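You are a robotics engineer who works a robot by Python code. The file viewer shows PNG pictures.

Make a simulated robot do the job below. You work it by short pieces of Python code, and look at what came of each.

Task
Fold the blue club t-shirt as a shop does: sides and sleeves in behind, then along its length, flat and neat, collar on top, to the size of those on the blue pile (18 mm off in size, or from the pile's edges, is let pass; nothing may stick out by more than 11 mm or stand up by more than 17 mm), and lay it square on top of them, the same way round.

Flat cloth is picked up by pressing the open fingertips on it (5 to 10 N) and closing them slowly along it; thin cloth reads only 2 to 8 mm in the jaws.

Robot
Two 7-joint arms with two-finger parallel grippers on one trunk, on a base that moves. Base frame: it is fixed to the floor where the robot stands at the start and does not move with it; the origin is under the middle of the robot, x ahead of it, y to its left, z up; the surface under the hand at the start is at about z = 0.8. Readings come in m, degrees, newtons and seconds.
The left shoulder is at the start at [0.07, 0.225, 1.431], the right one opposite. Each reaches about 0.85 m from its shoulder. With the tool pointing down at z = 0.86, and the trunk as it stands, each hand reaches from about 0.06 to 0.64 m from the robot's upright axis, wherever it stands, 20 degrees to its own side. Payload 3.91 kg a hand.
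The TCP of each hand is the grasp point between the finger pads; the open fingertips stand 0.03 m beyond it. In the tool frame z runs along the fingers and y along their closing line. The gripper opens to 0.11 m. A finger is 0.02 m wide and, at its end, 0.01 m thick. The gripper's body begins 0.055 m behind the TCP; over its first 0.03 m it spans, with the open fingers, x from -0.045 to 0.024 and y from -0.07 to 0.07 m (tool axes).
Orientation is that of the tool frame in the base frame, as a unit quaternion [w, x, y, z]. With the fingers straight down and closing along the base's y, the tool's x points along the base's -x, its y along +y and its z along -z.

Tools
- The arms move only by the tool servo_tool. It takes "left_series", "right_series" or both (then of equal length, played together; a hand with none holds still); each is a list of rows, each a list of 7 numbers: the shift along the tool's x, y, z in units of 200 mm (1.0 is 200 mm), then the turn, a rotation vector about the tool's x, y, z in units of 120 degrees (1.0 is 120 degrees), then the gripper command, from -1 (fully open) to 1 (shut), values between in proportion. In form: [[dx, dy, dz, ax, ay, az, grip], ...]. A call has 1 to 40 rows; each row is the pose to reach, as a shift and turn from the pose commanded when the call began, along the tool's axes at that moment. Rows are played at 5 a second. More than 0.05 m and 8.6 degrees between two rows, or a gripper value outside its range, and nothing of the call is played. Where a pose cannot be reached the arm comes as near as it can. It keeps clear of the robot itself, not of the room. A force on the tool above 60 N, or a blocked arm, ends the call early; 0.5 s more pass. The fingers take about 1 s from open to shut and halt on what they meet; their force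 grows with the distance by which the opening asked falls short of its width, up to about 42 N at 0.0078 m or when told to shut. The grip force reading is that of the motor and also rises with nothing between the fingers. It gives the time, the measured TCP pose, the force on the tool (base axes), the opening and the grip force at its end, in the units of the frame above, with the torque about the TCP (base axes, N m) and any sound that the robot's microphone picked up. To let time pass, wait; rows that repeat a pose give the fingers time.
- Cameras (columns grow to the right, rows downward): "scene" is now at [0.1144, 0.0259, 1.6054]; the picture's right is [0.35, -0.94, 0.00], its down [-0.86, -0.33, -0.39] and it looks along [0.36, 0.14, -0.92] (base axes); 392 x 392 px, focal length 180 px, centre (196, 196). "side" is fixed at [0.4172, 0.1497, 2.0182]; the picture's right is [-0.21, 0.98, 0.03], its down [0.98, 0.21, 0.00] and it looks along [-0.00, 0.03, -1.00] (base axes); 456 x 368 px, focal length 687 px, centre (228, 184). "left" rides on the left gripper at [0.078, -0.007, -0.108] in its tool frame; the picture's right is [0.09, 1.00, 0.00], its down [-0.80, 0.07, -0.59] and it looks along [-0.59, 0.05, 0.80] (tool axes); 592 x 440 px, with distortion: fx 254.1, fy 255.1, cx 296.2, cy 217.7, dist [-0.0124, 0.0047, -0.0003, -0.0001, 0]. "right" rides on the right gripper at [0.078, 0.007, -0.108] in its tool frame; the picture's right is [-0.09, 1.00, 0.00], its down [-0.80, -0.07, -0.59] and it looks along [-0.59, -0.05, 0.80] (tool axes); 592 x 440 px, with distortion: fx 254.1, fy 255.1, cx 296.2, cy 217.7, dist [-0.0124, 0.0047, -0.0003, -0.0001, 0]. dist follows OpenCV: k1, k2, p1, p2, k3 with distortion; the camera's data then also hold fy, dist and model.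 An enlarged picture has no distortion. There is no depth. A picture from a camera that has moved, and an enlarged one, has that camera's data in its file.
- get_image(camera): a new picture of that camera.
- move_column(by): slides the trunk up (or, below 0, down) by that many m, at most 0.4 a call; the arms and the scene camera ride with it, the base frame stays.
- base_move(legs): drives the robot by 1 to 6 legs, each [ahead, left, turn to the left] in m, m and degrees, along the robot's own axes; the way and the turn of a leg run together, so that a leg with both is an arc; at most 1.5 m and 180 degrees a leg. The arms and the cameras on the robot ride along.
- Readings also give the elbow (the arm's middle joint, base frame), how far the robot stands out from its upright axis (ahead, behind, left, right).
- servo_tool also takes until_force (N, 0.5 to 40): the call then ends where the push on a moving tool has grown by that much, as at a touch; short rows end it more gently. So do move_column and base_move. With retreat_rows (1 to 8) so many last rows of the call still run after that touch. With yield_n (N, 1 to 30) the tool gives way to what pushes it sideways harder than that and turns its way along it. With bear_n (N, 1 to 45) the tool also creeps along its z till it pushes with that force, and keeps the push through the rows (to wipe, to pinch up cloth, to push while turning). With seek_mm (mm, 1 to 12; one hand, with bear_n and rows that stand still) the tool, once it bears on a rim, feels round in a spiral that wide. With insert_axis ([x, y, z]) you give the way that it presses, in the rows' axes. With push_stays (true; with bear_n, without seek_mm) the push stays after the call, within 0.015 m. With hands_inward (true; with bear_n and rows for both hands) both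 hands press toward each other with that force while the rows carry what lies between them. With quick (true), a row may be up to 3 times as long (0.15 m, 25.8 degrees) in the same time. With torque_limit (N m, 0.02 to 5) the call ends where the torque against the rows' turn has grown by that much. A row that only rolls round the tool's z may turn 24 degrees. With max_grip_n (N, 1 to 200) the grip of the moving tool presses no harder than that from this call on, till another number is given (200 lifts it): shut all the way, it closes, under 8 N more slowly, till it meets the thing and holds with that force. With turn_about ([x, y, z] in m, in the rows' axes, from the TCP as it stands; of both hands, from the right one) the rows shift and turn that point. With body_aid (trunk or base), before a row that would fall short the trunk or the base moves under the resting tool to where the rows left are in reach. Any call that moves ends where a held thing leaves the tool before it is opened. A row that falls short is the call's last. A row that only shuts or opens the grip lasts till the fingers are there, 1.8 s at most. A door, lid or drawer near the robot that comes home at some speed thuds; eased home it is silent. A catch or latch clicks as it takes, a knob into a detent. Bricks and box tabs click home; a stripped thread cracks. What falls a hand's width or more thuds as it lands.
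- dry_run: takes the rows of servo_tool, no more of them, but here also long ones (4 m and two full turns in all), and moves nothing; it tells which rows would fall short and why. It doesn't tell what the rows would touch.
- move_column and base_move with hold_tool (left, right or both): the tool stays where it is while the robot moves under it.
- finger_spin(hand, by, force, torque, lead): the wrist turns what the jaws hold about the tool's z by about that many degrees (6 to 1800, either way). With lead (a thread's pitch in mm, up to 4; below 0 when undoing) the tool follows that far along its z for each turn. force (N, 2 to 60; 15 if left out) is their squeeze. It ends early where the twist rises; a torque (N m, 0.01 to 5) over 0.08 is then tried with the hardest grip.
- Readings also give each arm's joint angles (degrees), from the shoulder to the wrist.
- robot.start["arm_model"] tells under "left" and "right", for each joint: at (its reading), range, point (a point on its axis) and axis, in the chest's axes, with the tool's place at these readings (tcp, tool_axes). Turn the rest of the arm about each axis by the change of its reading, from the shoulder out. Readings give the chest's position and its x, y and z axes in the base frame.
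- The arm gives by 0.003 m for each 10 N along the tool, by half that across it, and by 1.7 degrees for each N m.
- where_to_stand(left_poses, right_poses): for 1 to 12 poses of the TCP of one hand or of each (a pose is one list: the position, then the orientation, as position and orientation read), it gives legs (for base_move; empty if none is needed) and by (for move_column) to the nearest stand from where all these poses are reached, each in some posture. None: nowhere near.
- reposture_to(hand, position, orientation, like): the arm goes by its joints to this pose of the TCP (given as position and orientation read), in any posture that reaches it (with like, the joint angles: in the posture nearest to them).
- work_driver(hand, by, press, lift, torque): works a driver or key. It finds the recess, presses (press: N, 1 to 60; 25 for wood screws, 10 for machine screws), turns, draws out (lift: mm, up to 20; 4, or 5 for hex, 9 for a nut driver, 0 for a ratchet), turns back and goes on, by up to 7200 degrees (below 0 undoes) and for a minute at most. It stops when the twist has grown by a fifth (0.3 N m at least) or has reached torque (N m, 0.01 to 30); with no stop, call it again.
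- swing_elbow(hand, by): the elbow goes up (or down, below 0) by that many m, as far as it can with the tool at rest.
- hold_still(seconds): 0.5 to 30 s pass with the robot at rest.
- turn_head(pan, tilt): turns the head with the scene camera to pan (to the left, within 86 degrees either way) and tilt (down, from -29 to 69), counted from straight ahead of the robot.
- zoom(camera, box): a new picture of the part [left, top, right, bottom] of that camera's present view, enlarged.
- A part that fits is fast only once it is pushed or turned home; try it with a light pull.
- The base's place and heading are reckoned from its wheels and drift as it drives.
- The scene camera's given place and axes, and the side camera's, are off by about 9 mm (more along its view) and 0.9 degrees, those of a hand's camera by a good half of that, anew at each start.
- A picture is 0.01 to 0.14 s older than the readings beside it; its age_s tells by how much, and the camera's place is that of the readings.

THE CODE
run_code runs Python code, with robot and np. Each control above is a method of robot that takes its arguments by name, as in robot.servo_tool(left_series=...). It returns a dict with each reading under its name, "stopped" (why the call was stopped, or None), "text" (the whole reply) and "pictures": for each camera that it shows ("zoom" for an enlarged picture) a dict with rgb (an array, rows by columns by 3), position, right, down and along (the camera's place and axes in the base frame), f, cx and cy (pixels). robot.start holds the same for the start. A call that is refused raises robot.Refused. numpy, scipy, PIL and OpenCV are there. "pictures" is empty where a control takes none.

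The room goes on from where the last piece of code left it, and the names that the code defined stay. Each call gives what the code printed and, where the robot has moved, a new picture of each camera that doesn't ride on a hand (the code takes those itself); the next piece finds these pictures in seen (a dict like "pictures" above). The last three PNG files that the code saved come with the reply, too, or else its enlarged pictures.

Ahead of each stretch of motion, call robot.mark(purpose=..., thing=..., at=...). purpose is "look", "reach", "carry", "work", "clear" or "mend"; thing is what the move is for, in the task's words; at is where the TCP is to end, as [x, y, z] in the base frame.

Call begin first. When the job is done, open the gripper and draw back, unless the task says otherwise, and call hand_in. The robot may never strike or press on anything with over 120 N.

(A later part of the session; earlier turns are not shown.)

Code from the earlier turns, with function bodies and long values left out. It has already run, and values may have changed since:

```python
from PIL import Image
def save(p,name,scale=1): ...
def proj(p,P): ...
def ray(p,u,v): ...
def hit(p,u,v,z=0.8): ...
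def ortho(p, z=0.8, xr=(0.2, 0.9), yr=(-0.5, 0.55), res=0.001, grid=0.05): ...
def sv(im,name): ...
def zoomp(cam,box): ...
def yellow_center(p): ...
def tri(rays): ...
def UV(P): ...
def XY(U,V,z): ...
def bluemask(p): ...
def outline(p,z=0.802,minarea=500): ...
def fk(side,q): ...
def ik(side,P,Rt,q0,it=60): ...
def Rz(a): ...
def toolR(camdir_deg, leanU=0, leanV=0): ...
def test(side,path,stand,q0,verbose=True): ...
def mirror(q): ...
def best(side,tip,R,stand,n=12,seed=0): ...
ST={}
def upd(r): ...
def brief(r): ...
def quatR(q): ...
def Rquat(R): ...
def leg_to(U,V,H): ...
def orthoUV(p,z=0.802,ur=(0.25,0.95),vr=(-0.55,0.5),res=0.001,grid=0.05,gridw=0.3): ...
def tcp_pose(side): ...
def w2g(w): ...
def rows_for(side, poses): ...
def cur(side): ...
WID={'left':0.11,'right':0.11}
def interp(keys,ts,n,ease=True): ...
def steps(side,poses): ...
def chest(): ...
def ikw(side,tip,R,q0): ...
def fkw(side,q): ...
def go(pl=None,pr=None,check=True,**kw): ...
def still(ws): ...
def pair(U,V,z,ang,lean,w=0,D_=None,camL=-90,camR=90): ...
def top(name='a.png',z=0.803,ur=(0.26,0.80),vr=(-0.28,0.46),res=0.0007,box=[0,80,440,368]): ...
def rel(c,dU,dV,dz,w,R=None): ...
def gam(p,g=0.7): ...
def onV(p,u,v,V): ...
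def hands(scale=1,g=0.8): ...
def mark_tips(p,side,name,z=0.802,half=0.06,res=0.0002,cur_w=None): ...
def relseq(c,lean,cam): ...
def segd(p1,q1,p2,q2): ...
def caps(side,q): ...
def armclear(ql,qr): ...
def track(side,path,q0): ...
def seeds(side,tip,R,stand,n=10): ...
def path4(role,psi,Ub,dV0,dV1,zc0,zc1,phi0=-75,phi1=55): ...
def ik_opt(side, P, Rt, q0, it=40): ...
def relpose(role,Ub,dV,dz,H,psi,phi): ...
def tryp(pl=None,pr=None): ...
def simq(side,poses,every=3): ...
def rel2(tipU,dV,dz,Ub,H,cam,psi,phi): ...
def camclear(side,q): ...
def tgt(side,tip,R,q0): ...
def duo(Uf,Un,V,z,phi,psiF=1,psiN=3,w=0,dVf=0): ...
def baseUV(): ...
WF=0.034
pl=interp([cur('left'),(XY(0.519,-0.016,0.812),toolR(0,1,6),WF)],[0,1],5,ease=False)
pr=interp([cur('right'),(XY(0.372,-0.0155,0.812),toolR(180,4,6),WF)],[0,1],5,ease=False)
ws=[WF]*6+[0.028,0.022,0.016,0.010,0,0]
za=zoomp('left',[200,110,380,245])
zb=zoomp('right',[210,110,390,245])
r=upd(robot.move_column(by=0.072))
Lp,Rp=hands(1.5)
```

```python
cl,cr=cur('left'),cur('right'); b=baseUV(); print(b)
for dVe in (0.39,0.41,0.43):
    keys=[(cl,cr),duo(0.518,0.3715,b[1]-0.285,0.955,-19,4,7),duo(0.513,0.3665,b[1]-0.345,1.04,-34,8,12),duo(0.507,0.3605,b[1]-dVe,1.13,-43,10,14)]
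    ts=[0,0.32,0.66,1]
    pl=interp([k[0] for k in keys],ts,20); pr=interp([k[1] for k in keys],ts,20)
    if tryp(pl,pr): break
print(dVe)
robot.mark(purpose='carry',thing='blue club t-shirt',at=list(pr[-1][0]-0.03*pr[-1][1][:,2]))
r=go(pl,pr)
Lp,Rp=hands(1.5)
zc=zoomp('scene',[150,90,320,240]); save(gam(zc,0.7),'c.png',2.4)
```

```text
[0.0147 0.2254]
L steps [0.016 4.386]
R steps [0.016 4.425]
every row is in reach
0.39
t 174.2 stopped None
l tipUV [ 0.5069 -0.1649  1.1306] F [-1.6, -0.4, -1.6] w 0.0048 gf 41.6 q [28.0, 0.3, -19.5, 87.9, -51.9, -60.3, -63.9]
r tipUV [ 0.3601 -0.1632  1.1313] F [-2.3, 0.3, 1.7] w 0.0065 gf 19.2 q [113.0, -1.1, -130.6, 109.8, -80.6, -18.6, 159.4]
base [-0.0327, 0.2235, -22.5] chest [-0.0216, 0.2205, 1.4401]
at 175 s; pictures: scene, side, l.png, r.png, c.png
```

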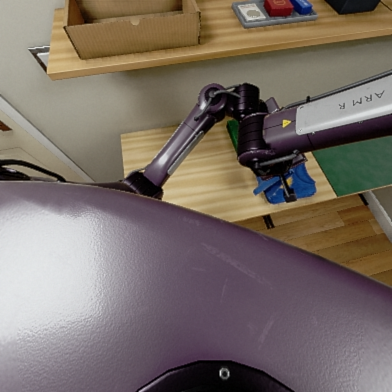

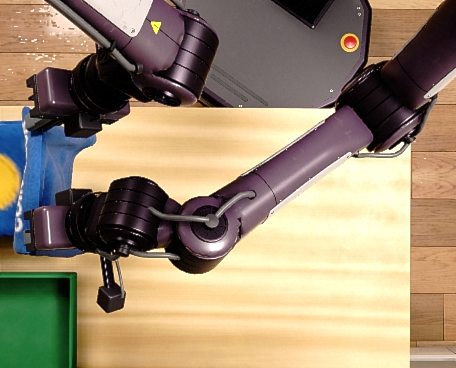

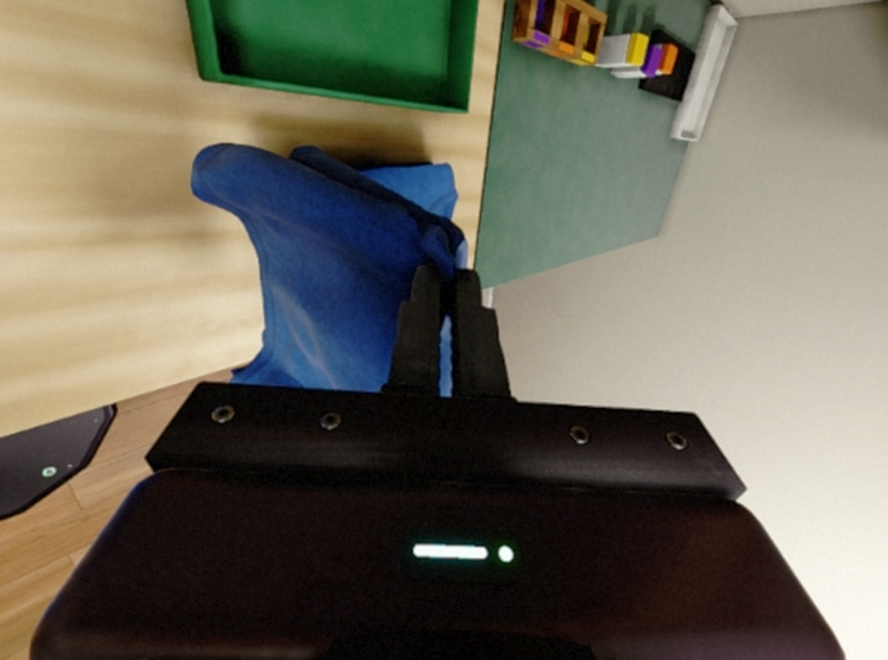

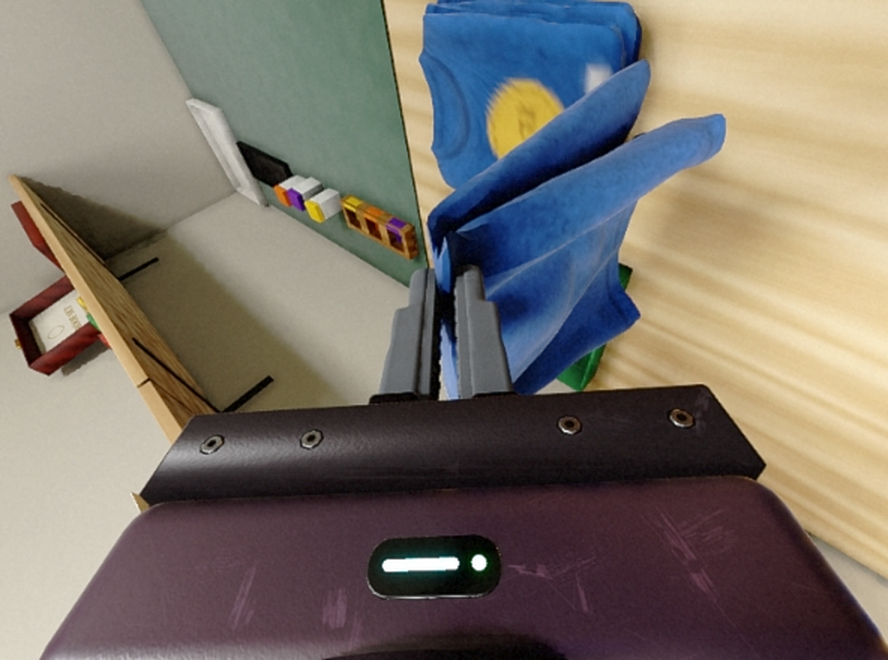

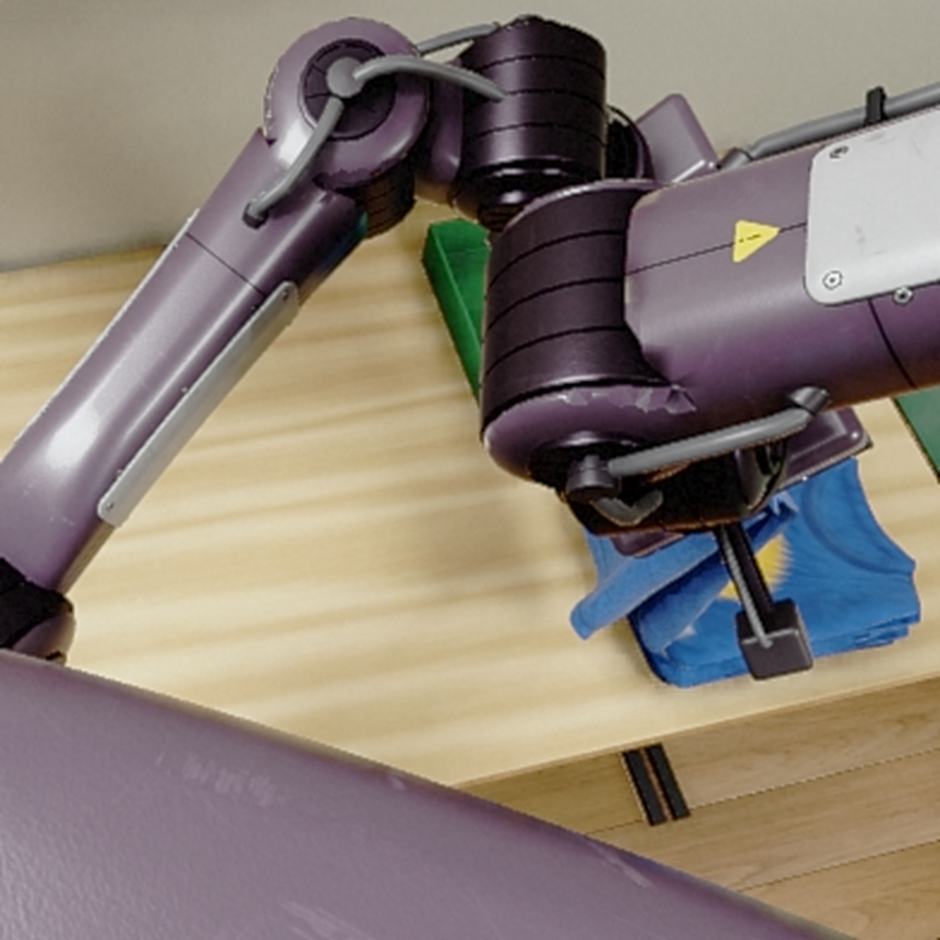

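```python
za=zoomp('left',[100,70,340,270]); zb=zoomp('right',[270,20,510,280]); zs=zoomp('side',[0,95,140,265])
save(gam(za,0.55),'a.png',1.7); save(gam(zb,0.6),'b.png',1.9); save(gam(zs,0.6),'c.png',2.2)
cl,cr=cur('left'),cur('right'); b=baseUV()
print(ST['right_elbow'],UV(np.array(ST['right_elbow'])))
keys3=[(cl,cr),duo(0.505,0.358,b[1]-0.43,1.09,-42,10,14),duo(0.505,0.358,b[1]-0.40,1.05,-40,10,14),duo(0.505,0.358,b[1]-0.30,0.985,-33,6,9),duo(0.505,0.358,b[1]-0.17,0.88,-28,2,5),duo(0.505,0.358,b[1]-0.14,0.885,-24,2,5)]
ts=[0,0.12,0.25,0.55,0.9,1]
p1=interp([k[0] for k in keys3],ts,24,ease=False); p2=interp([k[1] for k in keys3],ts,24,ease=False)
tryp(p1,p2); qr=simq('right',p2,3)
```

```text
[0.22, -0.1, 1.545] [ 0.1943 -0.1437  1.545 ]
L steps [0.026 1.667]
R steps [0.027 1.667]
right hand would fall short: row 20, 21, 22, 23, 24 (row 20: the arm would meet the robot's body; short by 0.009 m and 0.0 degrees; another posture of the arm reaches the last pose; with body_aid the robot looks for a place from which the rows are in reach)
r 3 [ 108.    3. -137.  105.  -72.  -25.  153.] 0.0
r 6 [ 103.   -1. -138.  101.  -72.  -26.  156.] 0.0
r 9 [  98.   -6. -136.   97.  -73.  -23.  157.] 0.0
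r 12 [  93.  -10. -134.   92.  -74.  -20.  159.] 0.0
r 15 [  86.  -16. -134.   84.  -74.  -19.  159.] 0.0
r 18 [  74.  -21. -133.   70.  -75.  -22.  155.] 0.0
r 21 [  58.  -21. -119.   54.  -80.  -38.  142.] 0.0001
r 24 [  54.  -21. -111.   54.  -80.  -43.  139.] 0.0
at 175 s; pictures: scene, side, a.png, b.png, c.png
```

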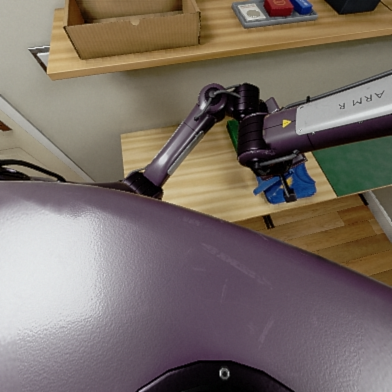

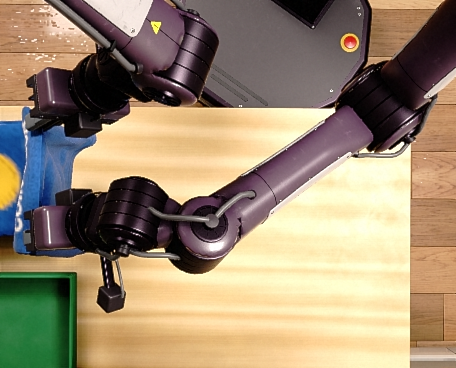

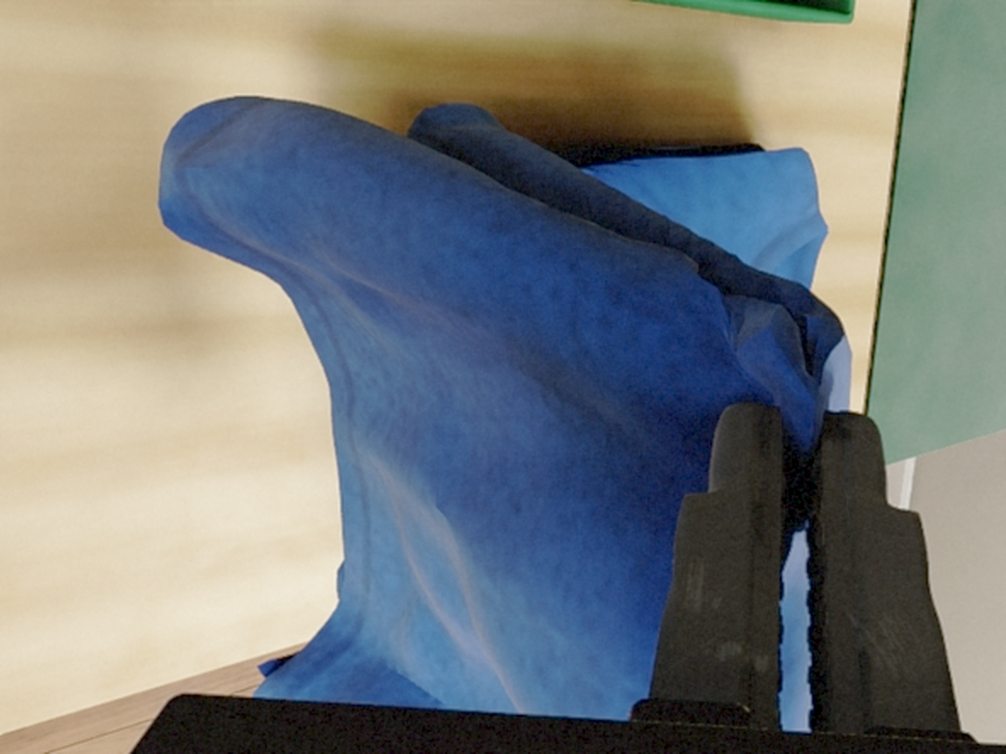

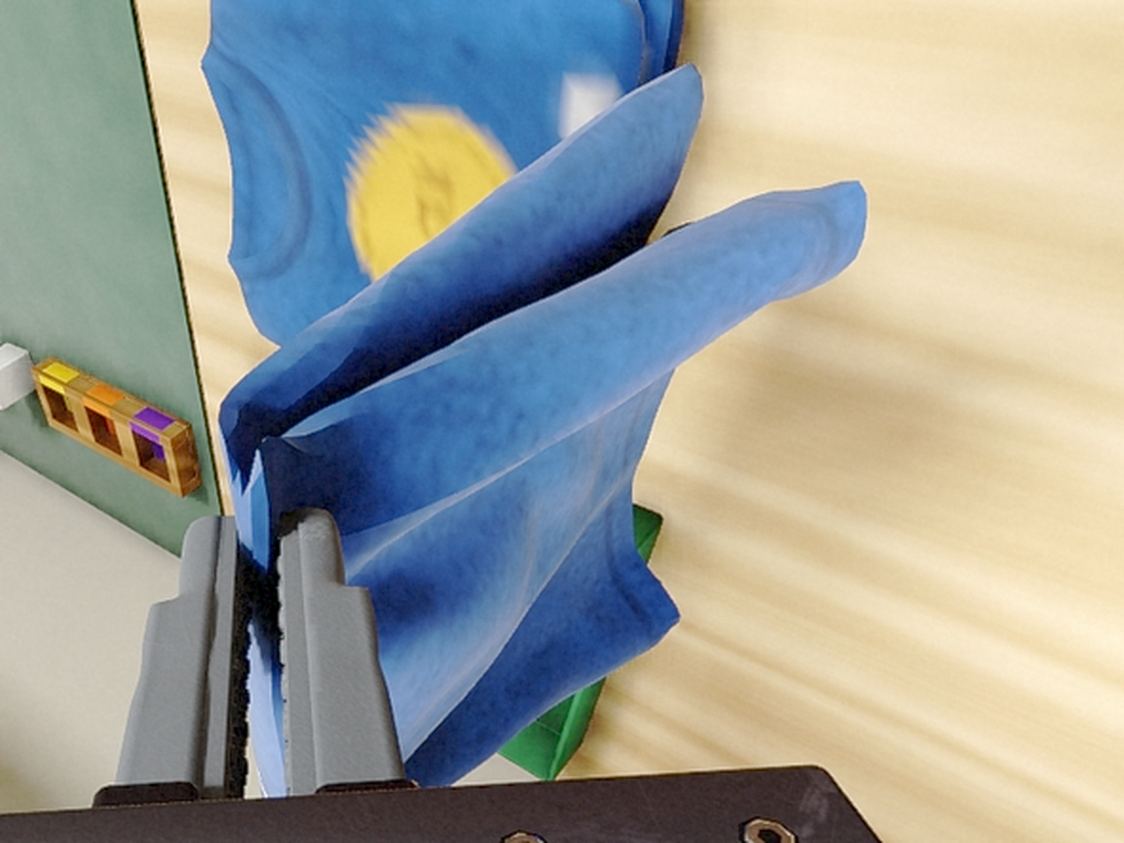

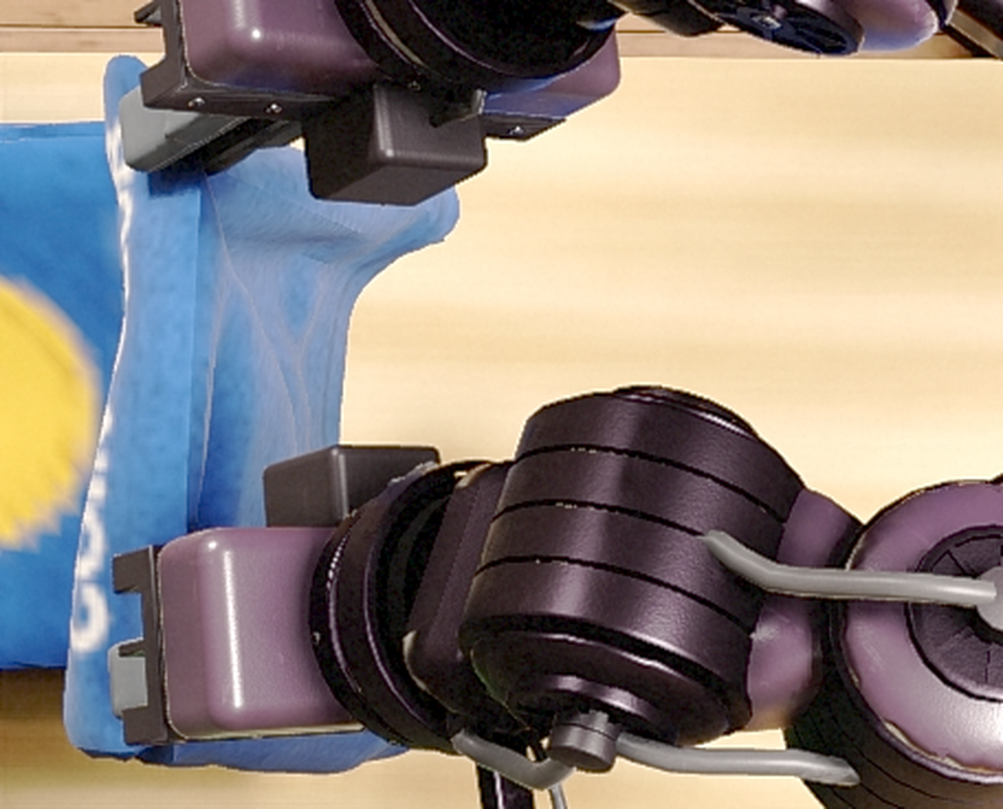

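```python
print('hem near corner',UV(tri([ray(zb,862/1.9,185/1.9),ray(zs,455/2.2,200/2.2)])[0]),UV(tri([ray(zb,862/1.9,185/1.9),ray(zc,585/2.4,638/2.4)])[0]))
print('hem far corner',UV(tri([ray(zb,678/1.9,618/1.9),ray(za,162/1.7,205/1.7)])[0]))
print('shoulder near',UV(tri([ray(zb,695/1.9,65/1.9),ray(zc,655/2.4,650/2.4)])[0]))
def laykeys(Vb,Vend,endphi=-30):
    o=Vb
    return [duo(0.505,0.358,o-0.485,1.11,-44,10,14),duo(0.505,0.358,o-0.50,1.04,-42,10,14),duo(0.505,0.358,o-0.43,1.028,-40,9,13),duo(0.505,0.358,o-0.33,0.958,-34,6,9),duo(0.505,0.358,o-Vend,0.88,endphi,2,5),duo(0.505,0.358,o-Vend+0.03,0.882,endphi+5,2,5),duo(0.505,0.358,o-Vend+0.035,0.92,endphi+7,2,5)]
keys3=[(cl,cr)]+laykeys(b[1],0.234)
ts=[0,0.17,0.3,0.42,0.62,0.85,0.92,1]
p1=interp([k[0] for k in keys3],ts,32,ease=False); p2=interp([k[1] for k in keys3],ts,32,ease=False)
tryp(p1,p2); ql=simq('left',p1,4); qr=simq('right',p2,4);  print([round(armclear(a_,b_),3) for a_,b_ in zip(ql,qr)][::3])
```

```text
hem near corner [ 0.3673 -0.1223  0.9046] [ 0.3432 -0.1169  0.9639]
hem far corner [ 0.5191 -0.1191  0.9458]
shoulder near [ 0.3264 -0.1663  0.9545]
L steps [0.024 2.232]
R steps [0.025 2.232]
every row is in reach
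l 4 [ 39.  -4. -29.  69. -37. -53. -70.] 0.0
l 8 [ 42.  -7. -34.  55. -28. -44. -75.] 0.0
l 12 [ 37.  -3. -34.  60. -30. -44. -75.] 0.0
l 16 [ 28.   5. -30.  72. -38. -47. -72.] 0.0
l 20 [ 23.  11. -29.  74. -42. -45. -73.] 0.0
l 24 [ 18.  15. -28.  72. -42. -40. -75.] 0.0
l 28 [ 15.  19. -26.  74. -47. -39. -75.] 0.0
l 32 [ 15.  21. -22.  82. -59. -48. -64.] 0.0
r 4 [ 113.    8. -139.  107.  -71.  -25.  146.] 0.0
r 8 [ 106.    9. -144.  100.  -63.  -29.  141.] 0.0
r 12 [ 101.    6. -142.   97.  -65.  -29.  145.] 0.0
r 16 [  95.   -2. -137.   94.  -71.  -26.  153.] 0.0
r 20 [  86.  -10. -136.   85.  -71.  -23.  154.] 0.0
r 24 [  76.  -17. -138.   71.  -70.  -21.  153.] 0.0
r 28 [  69.  -21. -133.   62.  -72.  -22.  149.] 0.0
r 32 [  75.  -17. -127.   73.  -74.  -21.  152.] 0.0
[np.float64(0.053), np.float64(0.054), np.float64(0.054), np.float64(0.054), np.float64(0.054), np.float64(0.054), np.float64(0.053), np.float64(0.053), np.float64(0.054), np.float64(0.053), np.float64(0.054)]
at 175 s; pictures: scene, side
```

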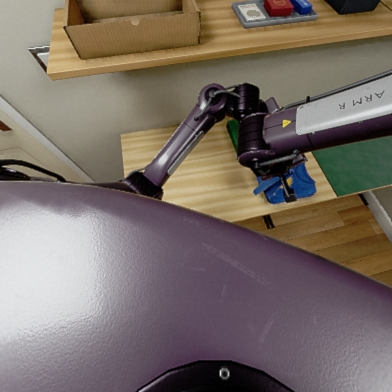

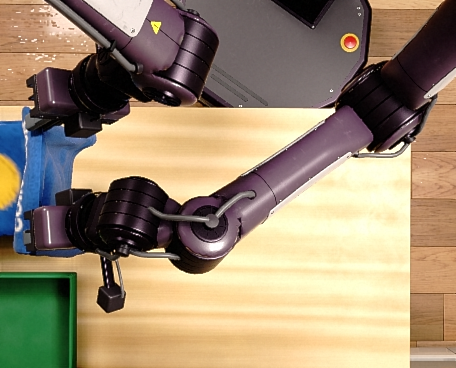

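```python
robot.mark(purpose='carry',thing='blue club t-shirt',at=list(XY(0.36,-0.375,1.15)))
b=baseUV(); r=upd(robot.base_move(legs=[leg_to(b[0],-0.005,ST['robot x, y, heading'][2])])); brief(r); print(baseUV())
Lp,Rp=hands(1.5)
PL1=zoomp('left',[40,40,330,260]); PR1=zoomp('right',[320,0,592,250])
save(gam(PL1,0.7),'l.png',1.9); save(gam(PR1,0.7),'r.png',1.9)
zc=zoomp('scene',[150,110,300,240]); save(gam(zc,0.7),'c.png',2.4)
```

```text
t 177.3 stopped None
l tipUV [ 0.5053 -0.3968  1.1298] F [-0.2, -1.6, 0.6] w 0.0048 gf 41.9 q [28.0, 0.3, -19.5, 87.9, -51.9, -60.3, -63.9]
r tipUV [ 0.3584 -0.3953  1.1303] F [-2.4, -1.6, 1.8] w 0.0065 gf 18.9 q [112.9, -1.1, -130.6, 109.8, -80.7, -18.6, 159.5]
base [0.0181, -0.0039, -22.4] chest [0.0256, -0.0071, 1.4401]
[ 0.0169 -0.0076]
at 180 s; pictures: scene, side, l.png, r.png, c.png
```

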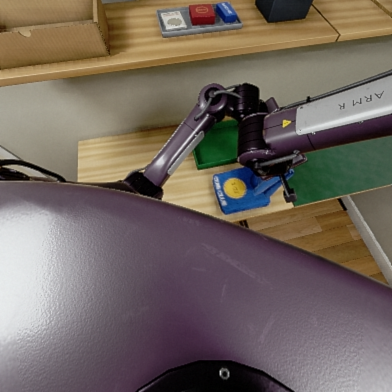

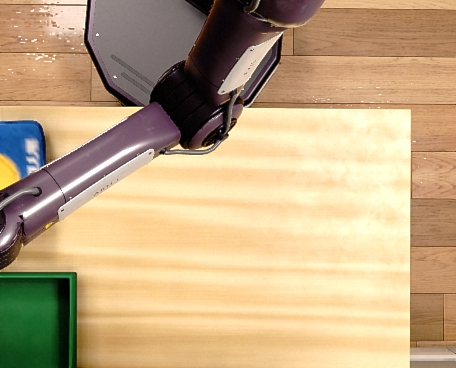

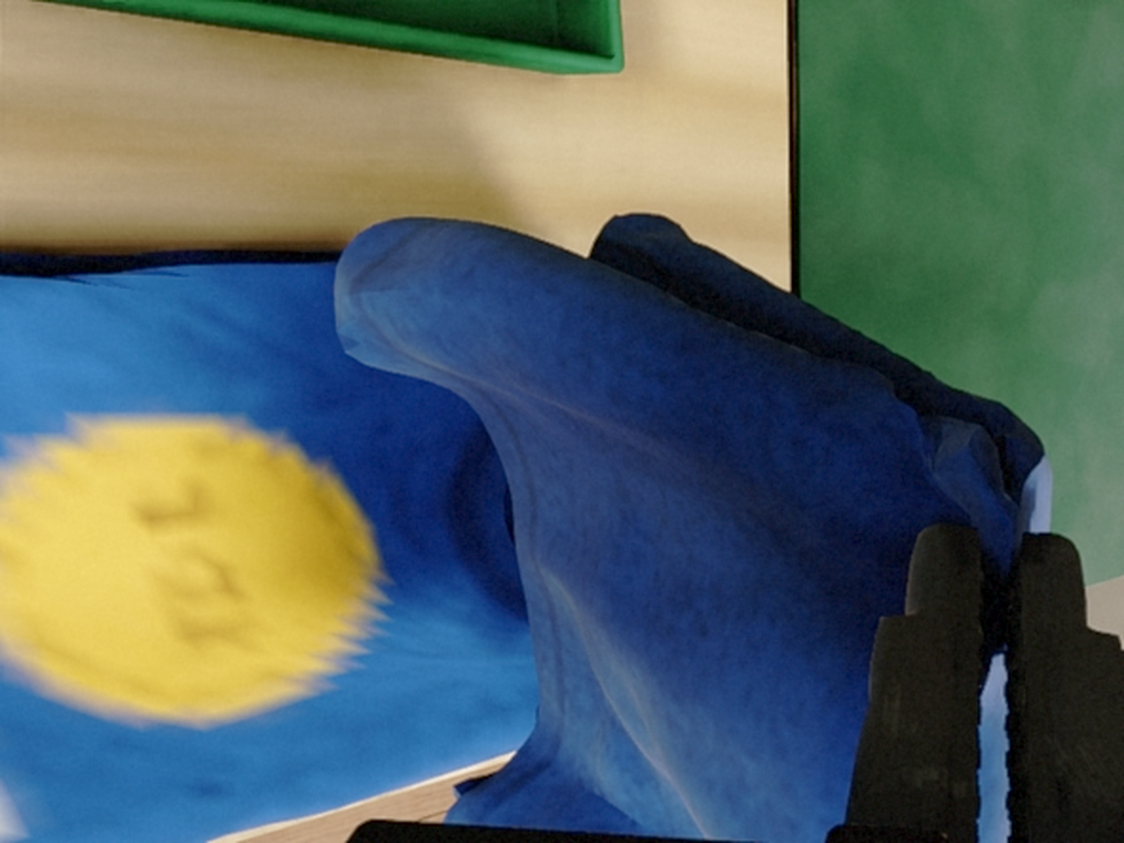

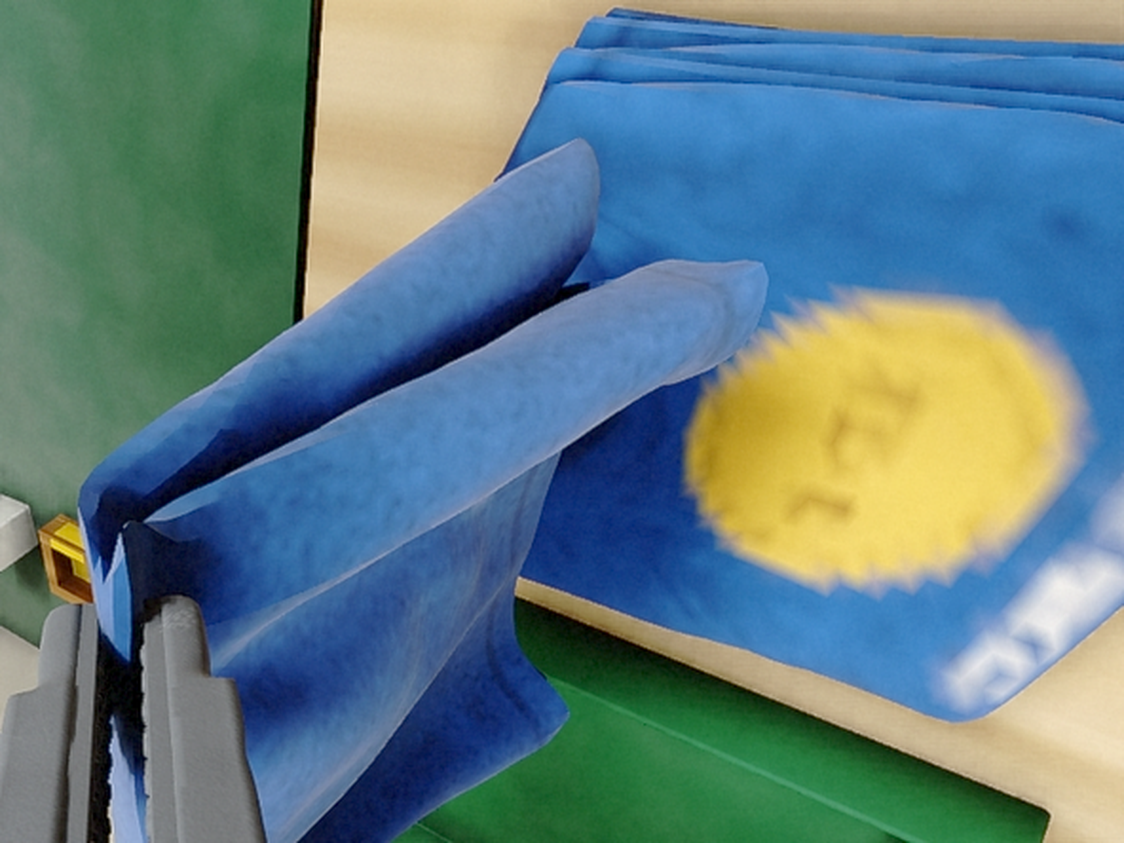

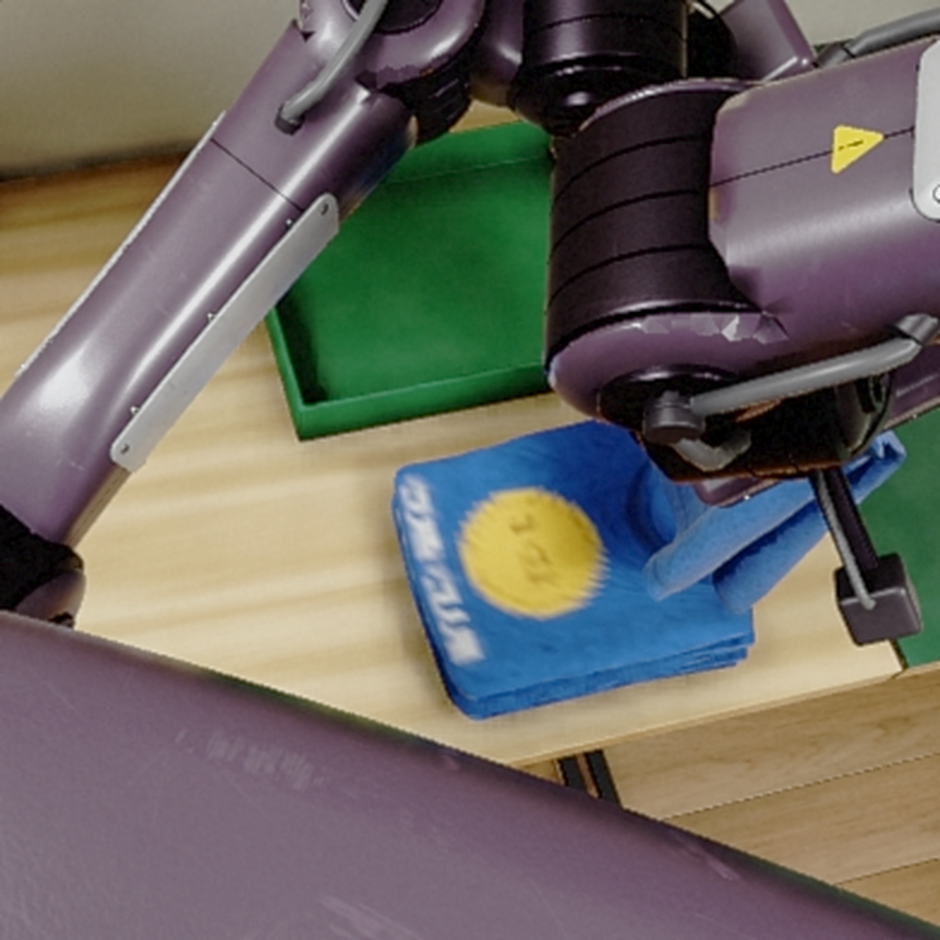

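```python
import inspect
Lp,Rp=hands(1.6)
S=robot.get_image(camera='scene')['pictures']['scene']
save(gam(S),'s.png',2.2)
print({k:ST[k] for k in ST if k!='pictures' and k!='text'})
```

```text
{'stopped': None, 'time_s': 177.3, 'left_position': [0.5677, -0.2641, 1.1515], 'left_orientation': [0.352, 0.919, 0.128, 0.12], 'left_ft_force': [-0.2, -1.6, 0.6], 'left_moment': [0.21, 0.12, -0.02], 'left_gripper_width': 0.0048, 'left_grasp_force': 41.9, 'left_joint angles': [28.0, 0.3, -19.5, 87.9, -51.9, -60.3, -63.9], 'left_elbow': [0.313, 0.114, 1.184], 'right_position': [0.4218, -0.2938, 1.1516], 'right_orientation': [0.151, -0.14, 0.914, -0.35], 'right_ft_force': [-2.4, -1.6, 1.8], 'right_moment': [0.52, -0.15, 0.23], 'right_gripper_width': 0.0065, 'right_grasp_force': 18.9, 'right_joint angles': [112.9, -1.1, -130.6, 109.8, -80.7, -18.6, 159.5], 'right_elbow': [0.266, -0.325, 1.545], 'trunk travel left (down, up)': [-0.935, 0.005], 'robot x, y, heading': [0.0181, -0.0039, -22.4], 'stands out': [0.63, 0.26, 0.28, 0.29], 'chest position': [0.0256, -0.0071, 1.4401], 'chest axes': [[0.9249, -0.3802, -0.0053], [0.3802, 0.9249, 0.001], [0.0045, -0.0029, 1.0]], 'head pan, tilt': [20.7, 67.0], 'arm_model': {'left': {'at': [-37.98, 114.93, 13.91, 103.67, -59.64, 12.72, 118.48], 'range': [[-66.0, 170.0], [-23.0, 147.0], [-147.0, 147.0], [2.0, 144.0], [-84.0, 84.0], [-115.0, 115.0], [-172.0, 172.0]], 'point': [[0.0653, 0.1518, 0.0008], [0.0653, 0.2218, 0.0009], [0.0885, 0.3034, 0.0311], [0.1608, 0.4916, 0.093], [0.4021, 0.42, -0.0421], [0.4103, 0.4347, -0.1152], [0.4106, 0.435, -0.1702]], 'axis': [[0.0, -1.0, -0.0022], [0.7903, 0.0014, -0.6127], [-0.2583, -0.9061, -0.3351], [-0.3494, 0.411, -0.842], [-0.4638, -0.8567, -0.2257], [-0.8791, 0.4766, -0.0027], [-0.0052, -0.0038, 1.0]], 'slides':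 [False, False, False, False, False, False, False], 'tcp': [0.4113, 0.4355, -0.3052], 'tool_axes': [[-1.0, -0.0002, -0.0052], [-0.0002, 1.0, 0.0038], [0.0052, 0.0038, -1.0]]}, 'right': {'at': [11.86, -7.22, -34.86, 88.74, 4.35, -102.42, 31.23], 'range': [[-66.0, 170.0], [-23.0, 147.0], [-147.0, 147.0], [2.0, 144.0], [-84.0, 84.0], [-115.0, 115.0], [-172.0, 172.0]], 'point': [[0.0653, -0.1582, 0.0001], [0.0653, -0.2282, -0.0001], [0.0839, -0.2167, -0.0874], [0.1432, -0.1785, -0.2862], [0.3726, -0.014, -0.2426], [0.4352, 0.024, -0.2259], [0.4355, 0.0242, -0.2809]], 'axis': [[0.0, -1.0, -0.0022], [-0.978, 0.0005, -0.2088], [0.2072, 0.1279, -0.9699], [0.5805, -0.8141, 0.0167], [0.1898, 0.1154, -0.975], [0.5188, -0.8549, -0.0002], [0.0061, 0.0039, -1.0]], 'slides': [False, False, False, False, False, False, False], 'tcp': [0.4363, 0.0247, -0.4159], 'tool_axes': [[-1.0, -0.0004, -0.0061], [-0.0004, 1.0, 0.0039], [0.0061, 0.0039, -1.0]]}}, "right joints allow a turn about the tool's z of": [10.0, -160.0], "left joints allow a turn about the tool's z of": [210.0, -30.0], 'left_mean force': [-1.89, 0.23, 5.68], 'right_mean force': [-0.31, 1.13, 5.52]}
at 180 s; pictures: l.png, r.png, s.png
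```

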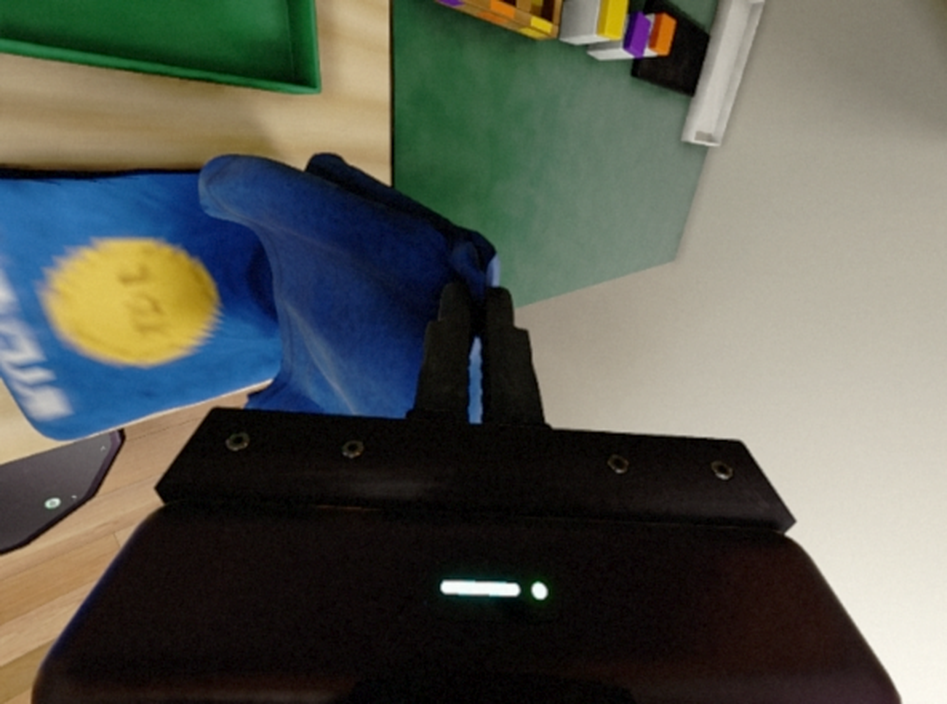

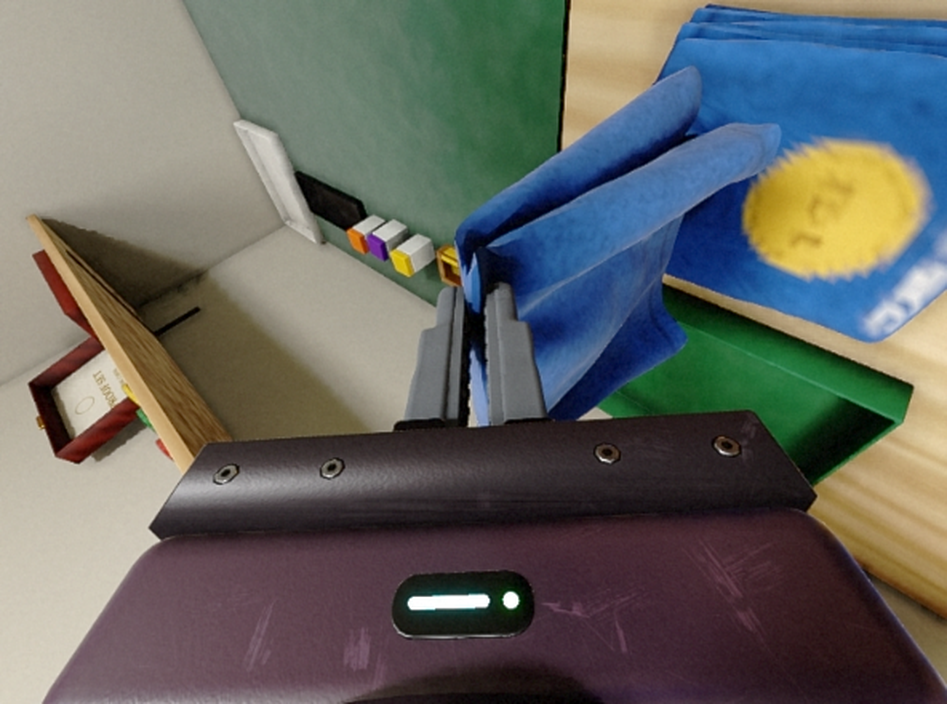

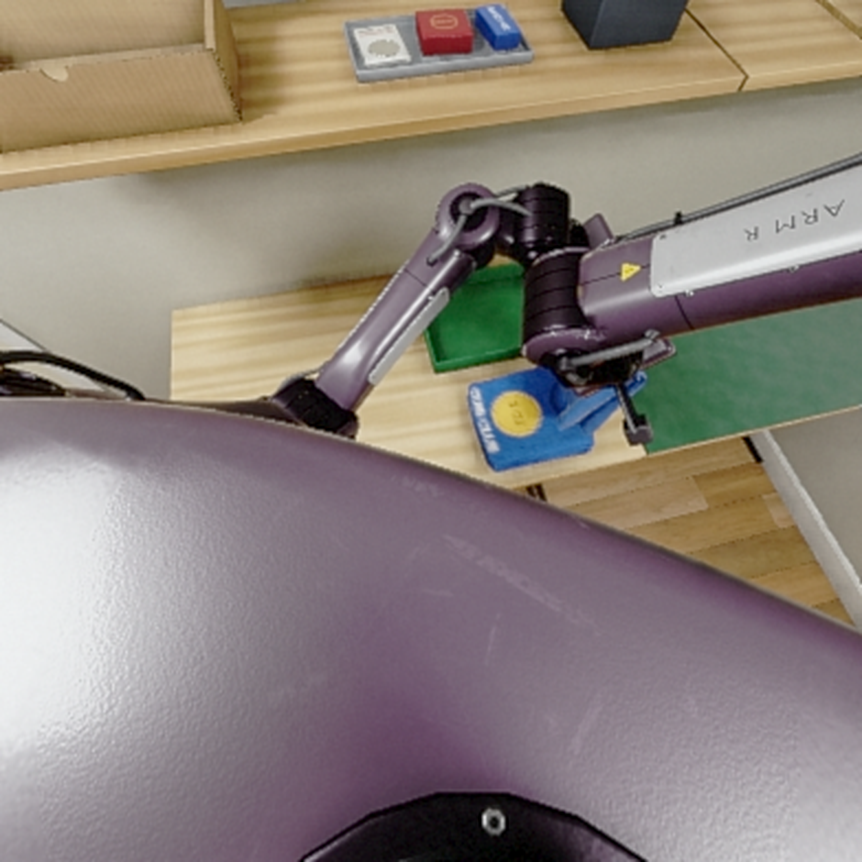

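```python
ims=[]
for p in (PL1,PR1,zc):
    im=orthoUV(gam(p),z=0.858,ur=(0.30,0.58),vr=(-0.50,-0.18),res=0.0005,grid=0.02)
    ims.append(np.asarray(im))
    print(np.asarray(im).shape)
for i,im in enumerate(ims): Image.fromarray(im.astype(np.uint8)).resize((960,840)).save(f'o{i}.png')
```

```text
(560, 640, 3)
(560, 640, 3)
(560, 640, 3)
at 180 s; pictures: o0.png, o1.png, o2.png
```

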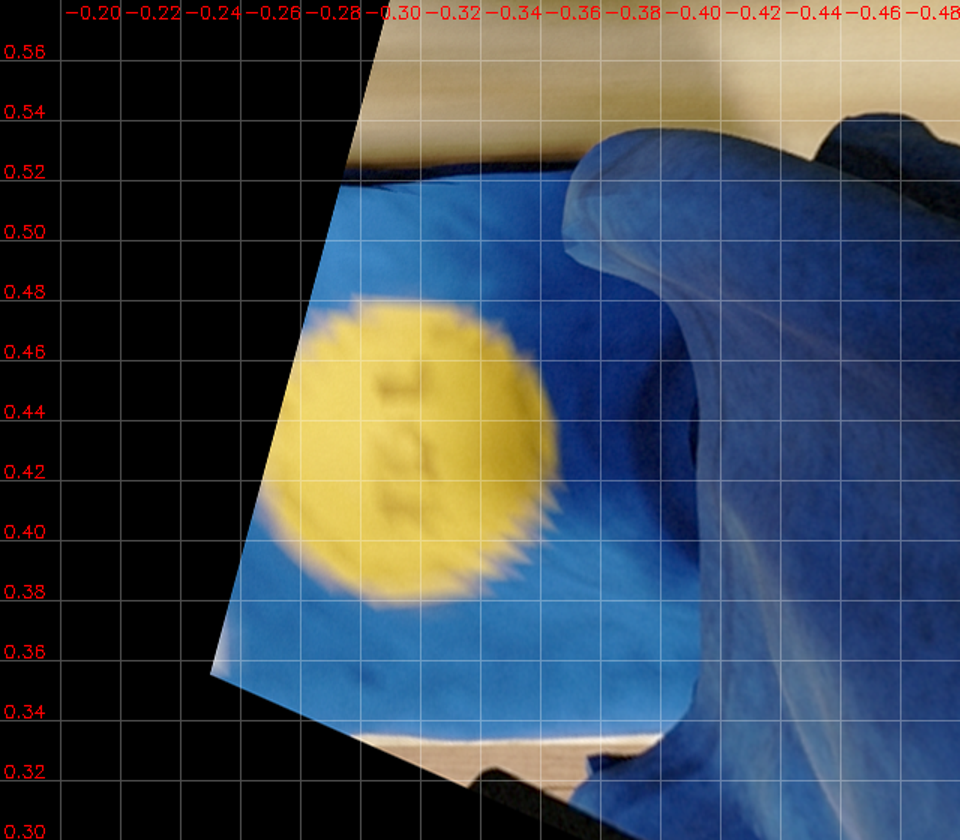

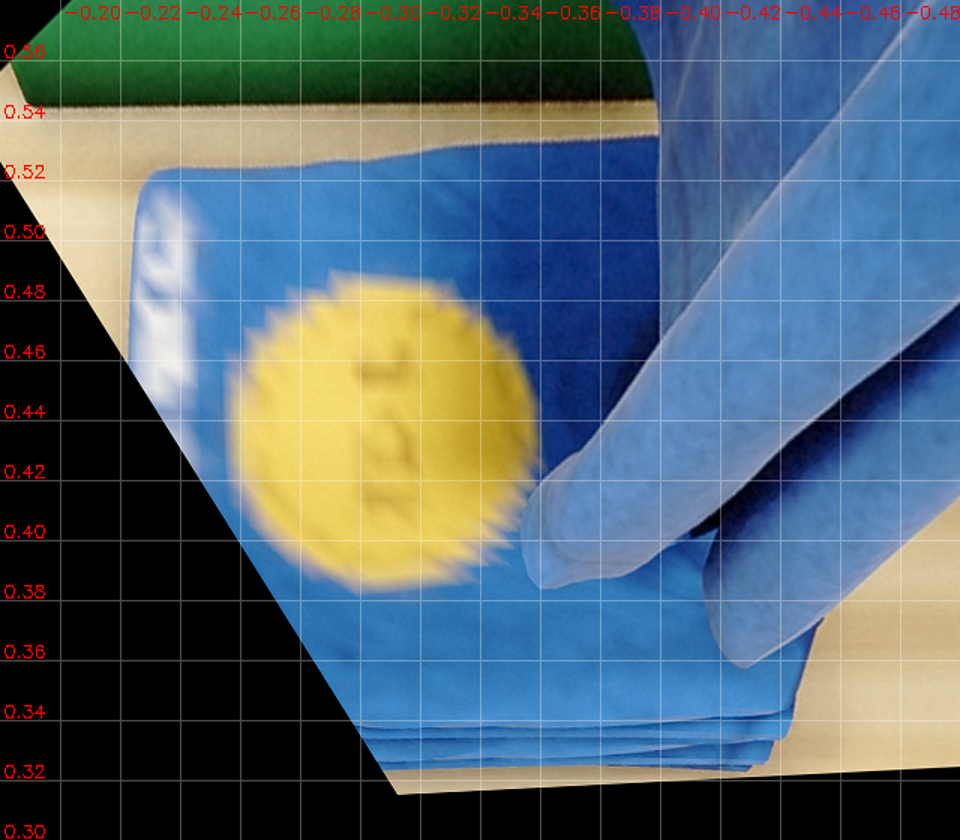

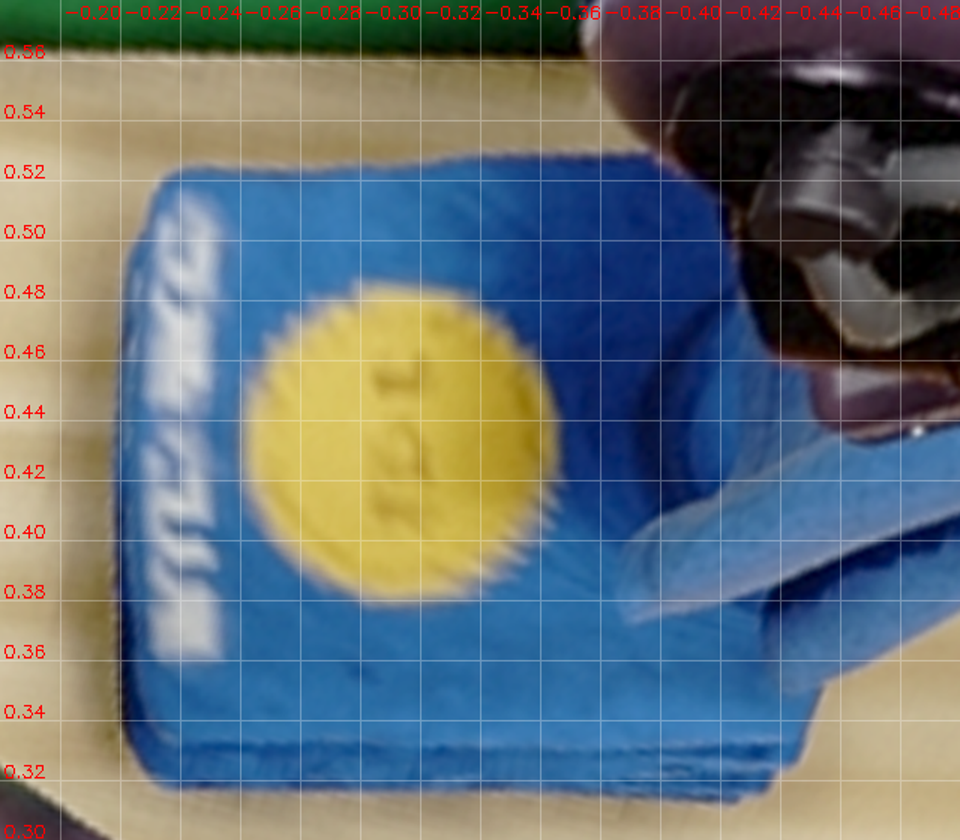

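```python
s=1.6
for nm,(a,b) in {'far hem':((200,188),(686,343)),'near hem':((246,402),(779,128))}.items():
    try:
        print(nm, tri(Lp,(a[0]/s,a[1]/s),Rp,(b[0]/s,b[1]/s)))
    except Exception as e: print(e)
print(UV(cur('left')[0]),UV(cur('right')[0]),WID, baseUV())
def plan(keys,ts,n,ease=True):
    pl=interp([cur('left')]+[k[0] for k in keys],ts,n,ease); pr=interp([cur('right')]+[k[1] for k in keys],ts,n,ease); return pl,pr
for endphi in (-30,-40,-50):
    K=[duo(0.505,0.358,-0.485,1.12,-44,10,14),duo(0.505,0.358,-0.508,1.04,-42,10,14),duo(0.505,0.358,-0.438,1.028,-40,9,13),duo(0.505,0.358,-0.338,0.958,(-38+endphi)/2,6,9),duo(0.505,0.358,-0.234,0.88,endphi,2,5),duo(0.505,0.358,-0.205,0.882,endphi+3,2,5),duo(0.505,0.358,-0.20,0.92,endphi+7,2,5)]
    pl,pr=plan(K,[0,1,2,3,4.2,5.5,6,6.6],36)
    print(endphi); tryp(pl,pr)
```

```text
tri() takes 1 positional argument but 4 were given
tri() takes 1 positional argument but 4 were given
[ 0.5053 -0.3968  1.1298] [ 0.3584 -0.3953  1.1303] {'left': np.float64(0.0), 'right': np.float64(0.0)} [ 0.0169 -0.0076]
-30
L steps [0.023 1.252]
R steps [0.023 1.252]
every row is in reach
-40
L steps [0.024 1.252]
R steps [0.024 1.252]
right hand would fall short: row 27, 28, 29, 30, 31, 32, 33, 34, 35, 36 (row 27: the arm would meet the robot's body; short by 0.016 m and 0.0 degrees; another posture of the arm reaches the last pose; with body_aid the robot looks for a place from which the rows are in reach)
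-50
L steps [0.024 1.252]
R steps [0.024 1.252]
right hand would fall short: row 24, 25, 26, 27, 28, 29, 30, 31, 32, 33, 34, 35, 36 (row 24: the arm would meet the robot's body; short by 0.006 m and 0.0 degrees; another posture of the arm reaches the last pose; with body_aid the robot looks for a place from which the rows are in reach)
at 180 s; pictures: scene, side
```

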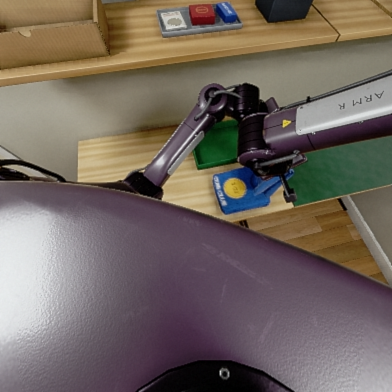

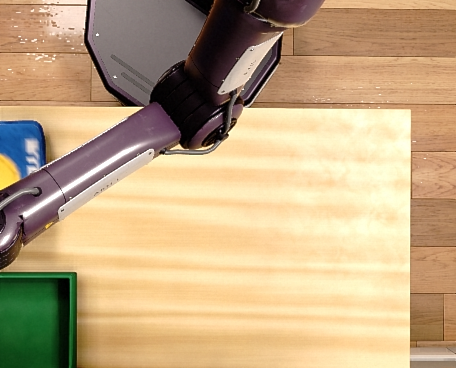

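```python
for nm,(a,b) in {'far hem':((200,188),(686,343)),'near hem':((246,402),(779,128))}.items():
    P,e=tri([ray(Lp,a[0]/s,a[1]/s),ray(Rp,b[0]/s,b[1]/s)]); print(nm,UV(P),np.round(e,4))
robot.mark(purpose='carry',thing='folded blue club t-shirt onto the blue pile',at=[float(x) for x in XY(0.358,-0.234,0.905)])
K=[duo(0.505,0.358,-0.485,1.122,-44,10,14),duo(0.505,0.358,-0.512,1.085,-43,10,14),duo(0.505,0.358,-0.512,1.04,-42,10,14)]
pl,pr=plan(K,[0,1.6,2.4,3.2],14)
tryp(pl,pr)
r=go(pl,pr)
Lp,Rp=hands(1.6)
S=robot.get_image(camera='scene')['pictures']['scene']
zs=zoomp('scene',[190,120,330,260]); save(gam(zs),'s.png',2.2)
```

```text
far hem [ 0.5233 -0.3458  0.9444] [0.0036 0.0036]
near hem [ 0.3608 -0.3528  0.9237] [0.0033 0.0033]
L steps [0.017 0.318]
R steps [0.017 0.318]
every row is in reach
t 183.9 stopped None
l tipUV [ 0.5048 -0.5114  1.0404] F [-2.8, -2.7, 0.2] w 0.0048 gf 42.1 q [43.1, -8.4, -36.6, 49.1, -24.9, -40.6, -76.5]
r tipUV [ 0.358  -0.5104  1.0412] F [-3.0, -2.1, 2.3] w 0.0065 gf 19.2 q [94.1, 21.8, -129.3, 95.9, -68.8, -41.4, 129.6]
base [0.0181, -0.0037, -22.4] chest [0.0252, -0.007, 1.441]
at 185 s; pictures: scene, side, l.png, r.png, s.png
```

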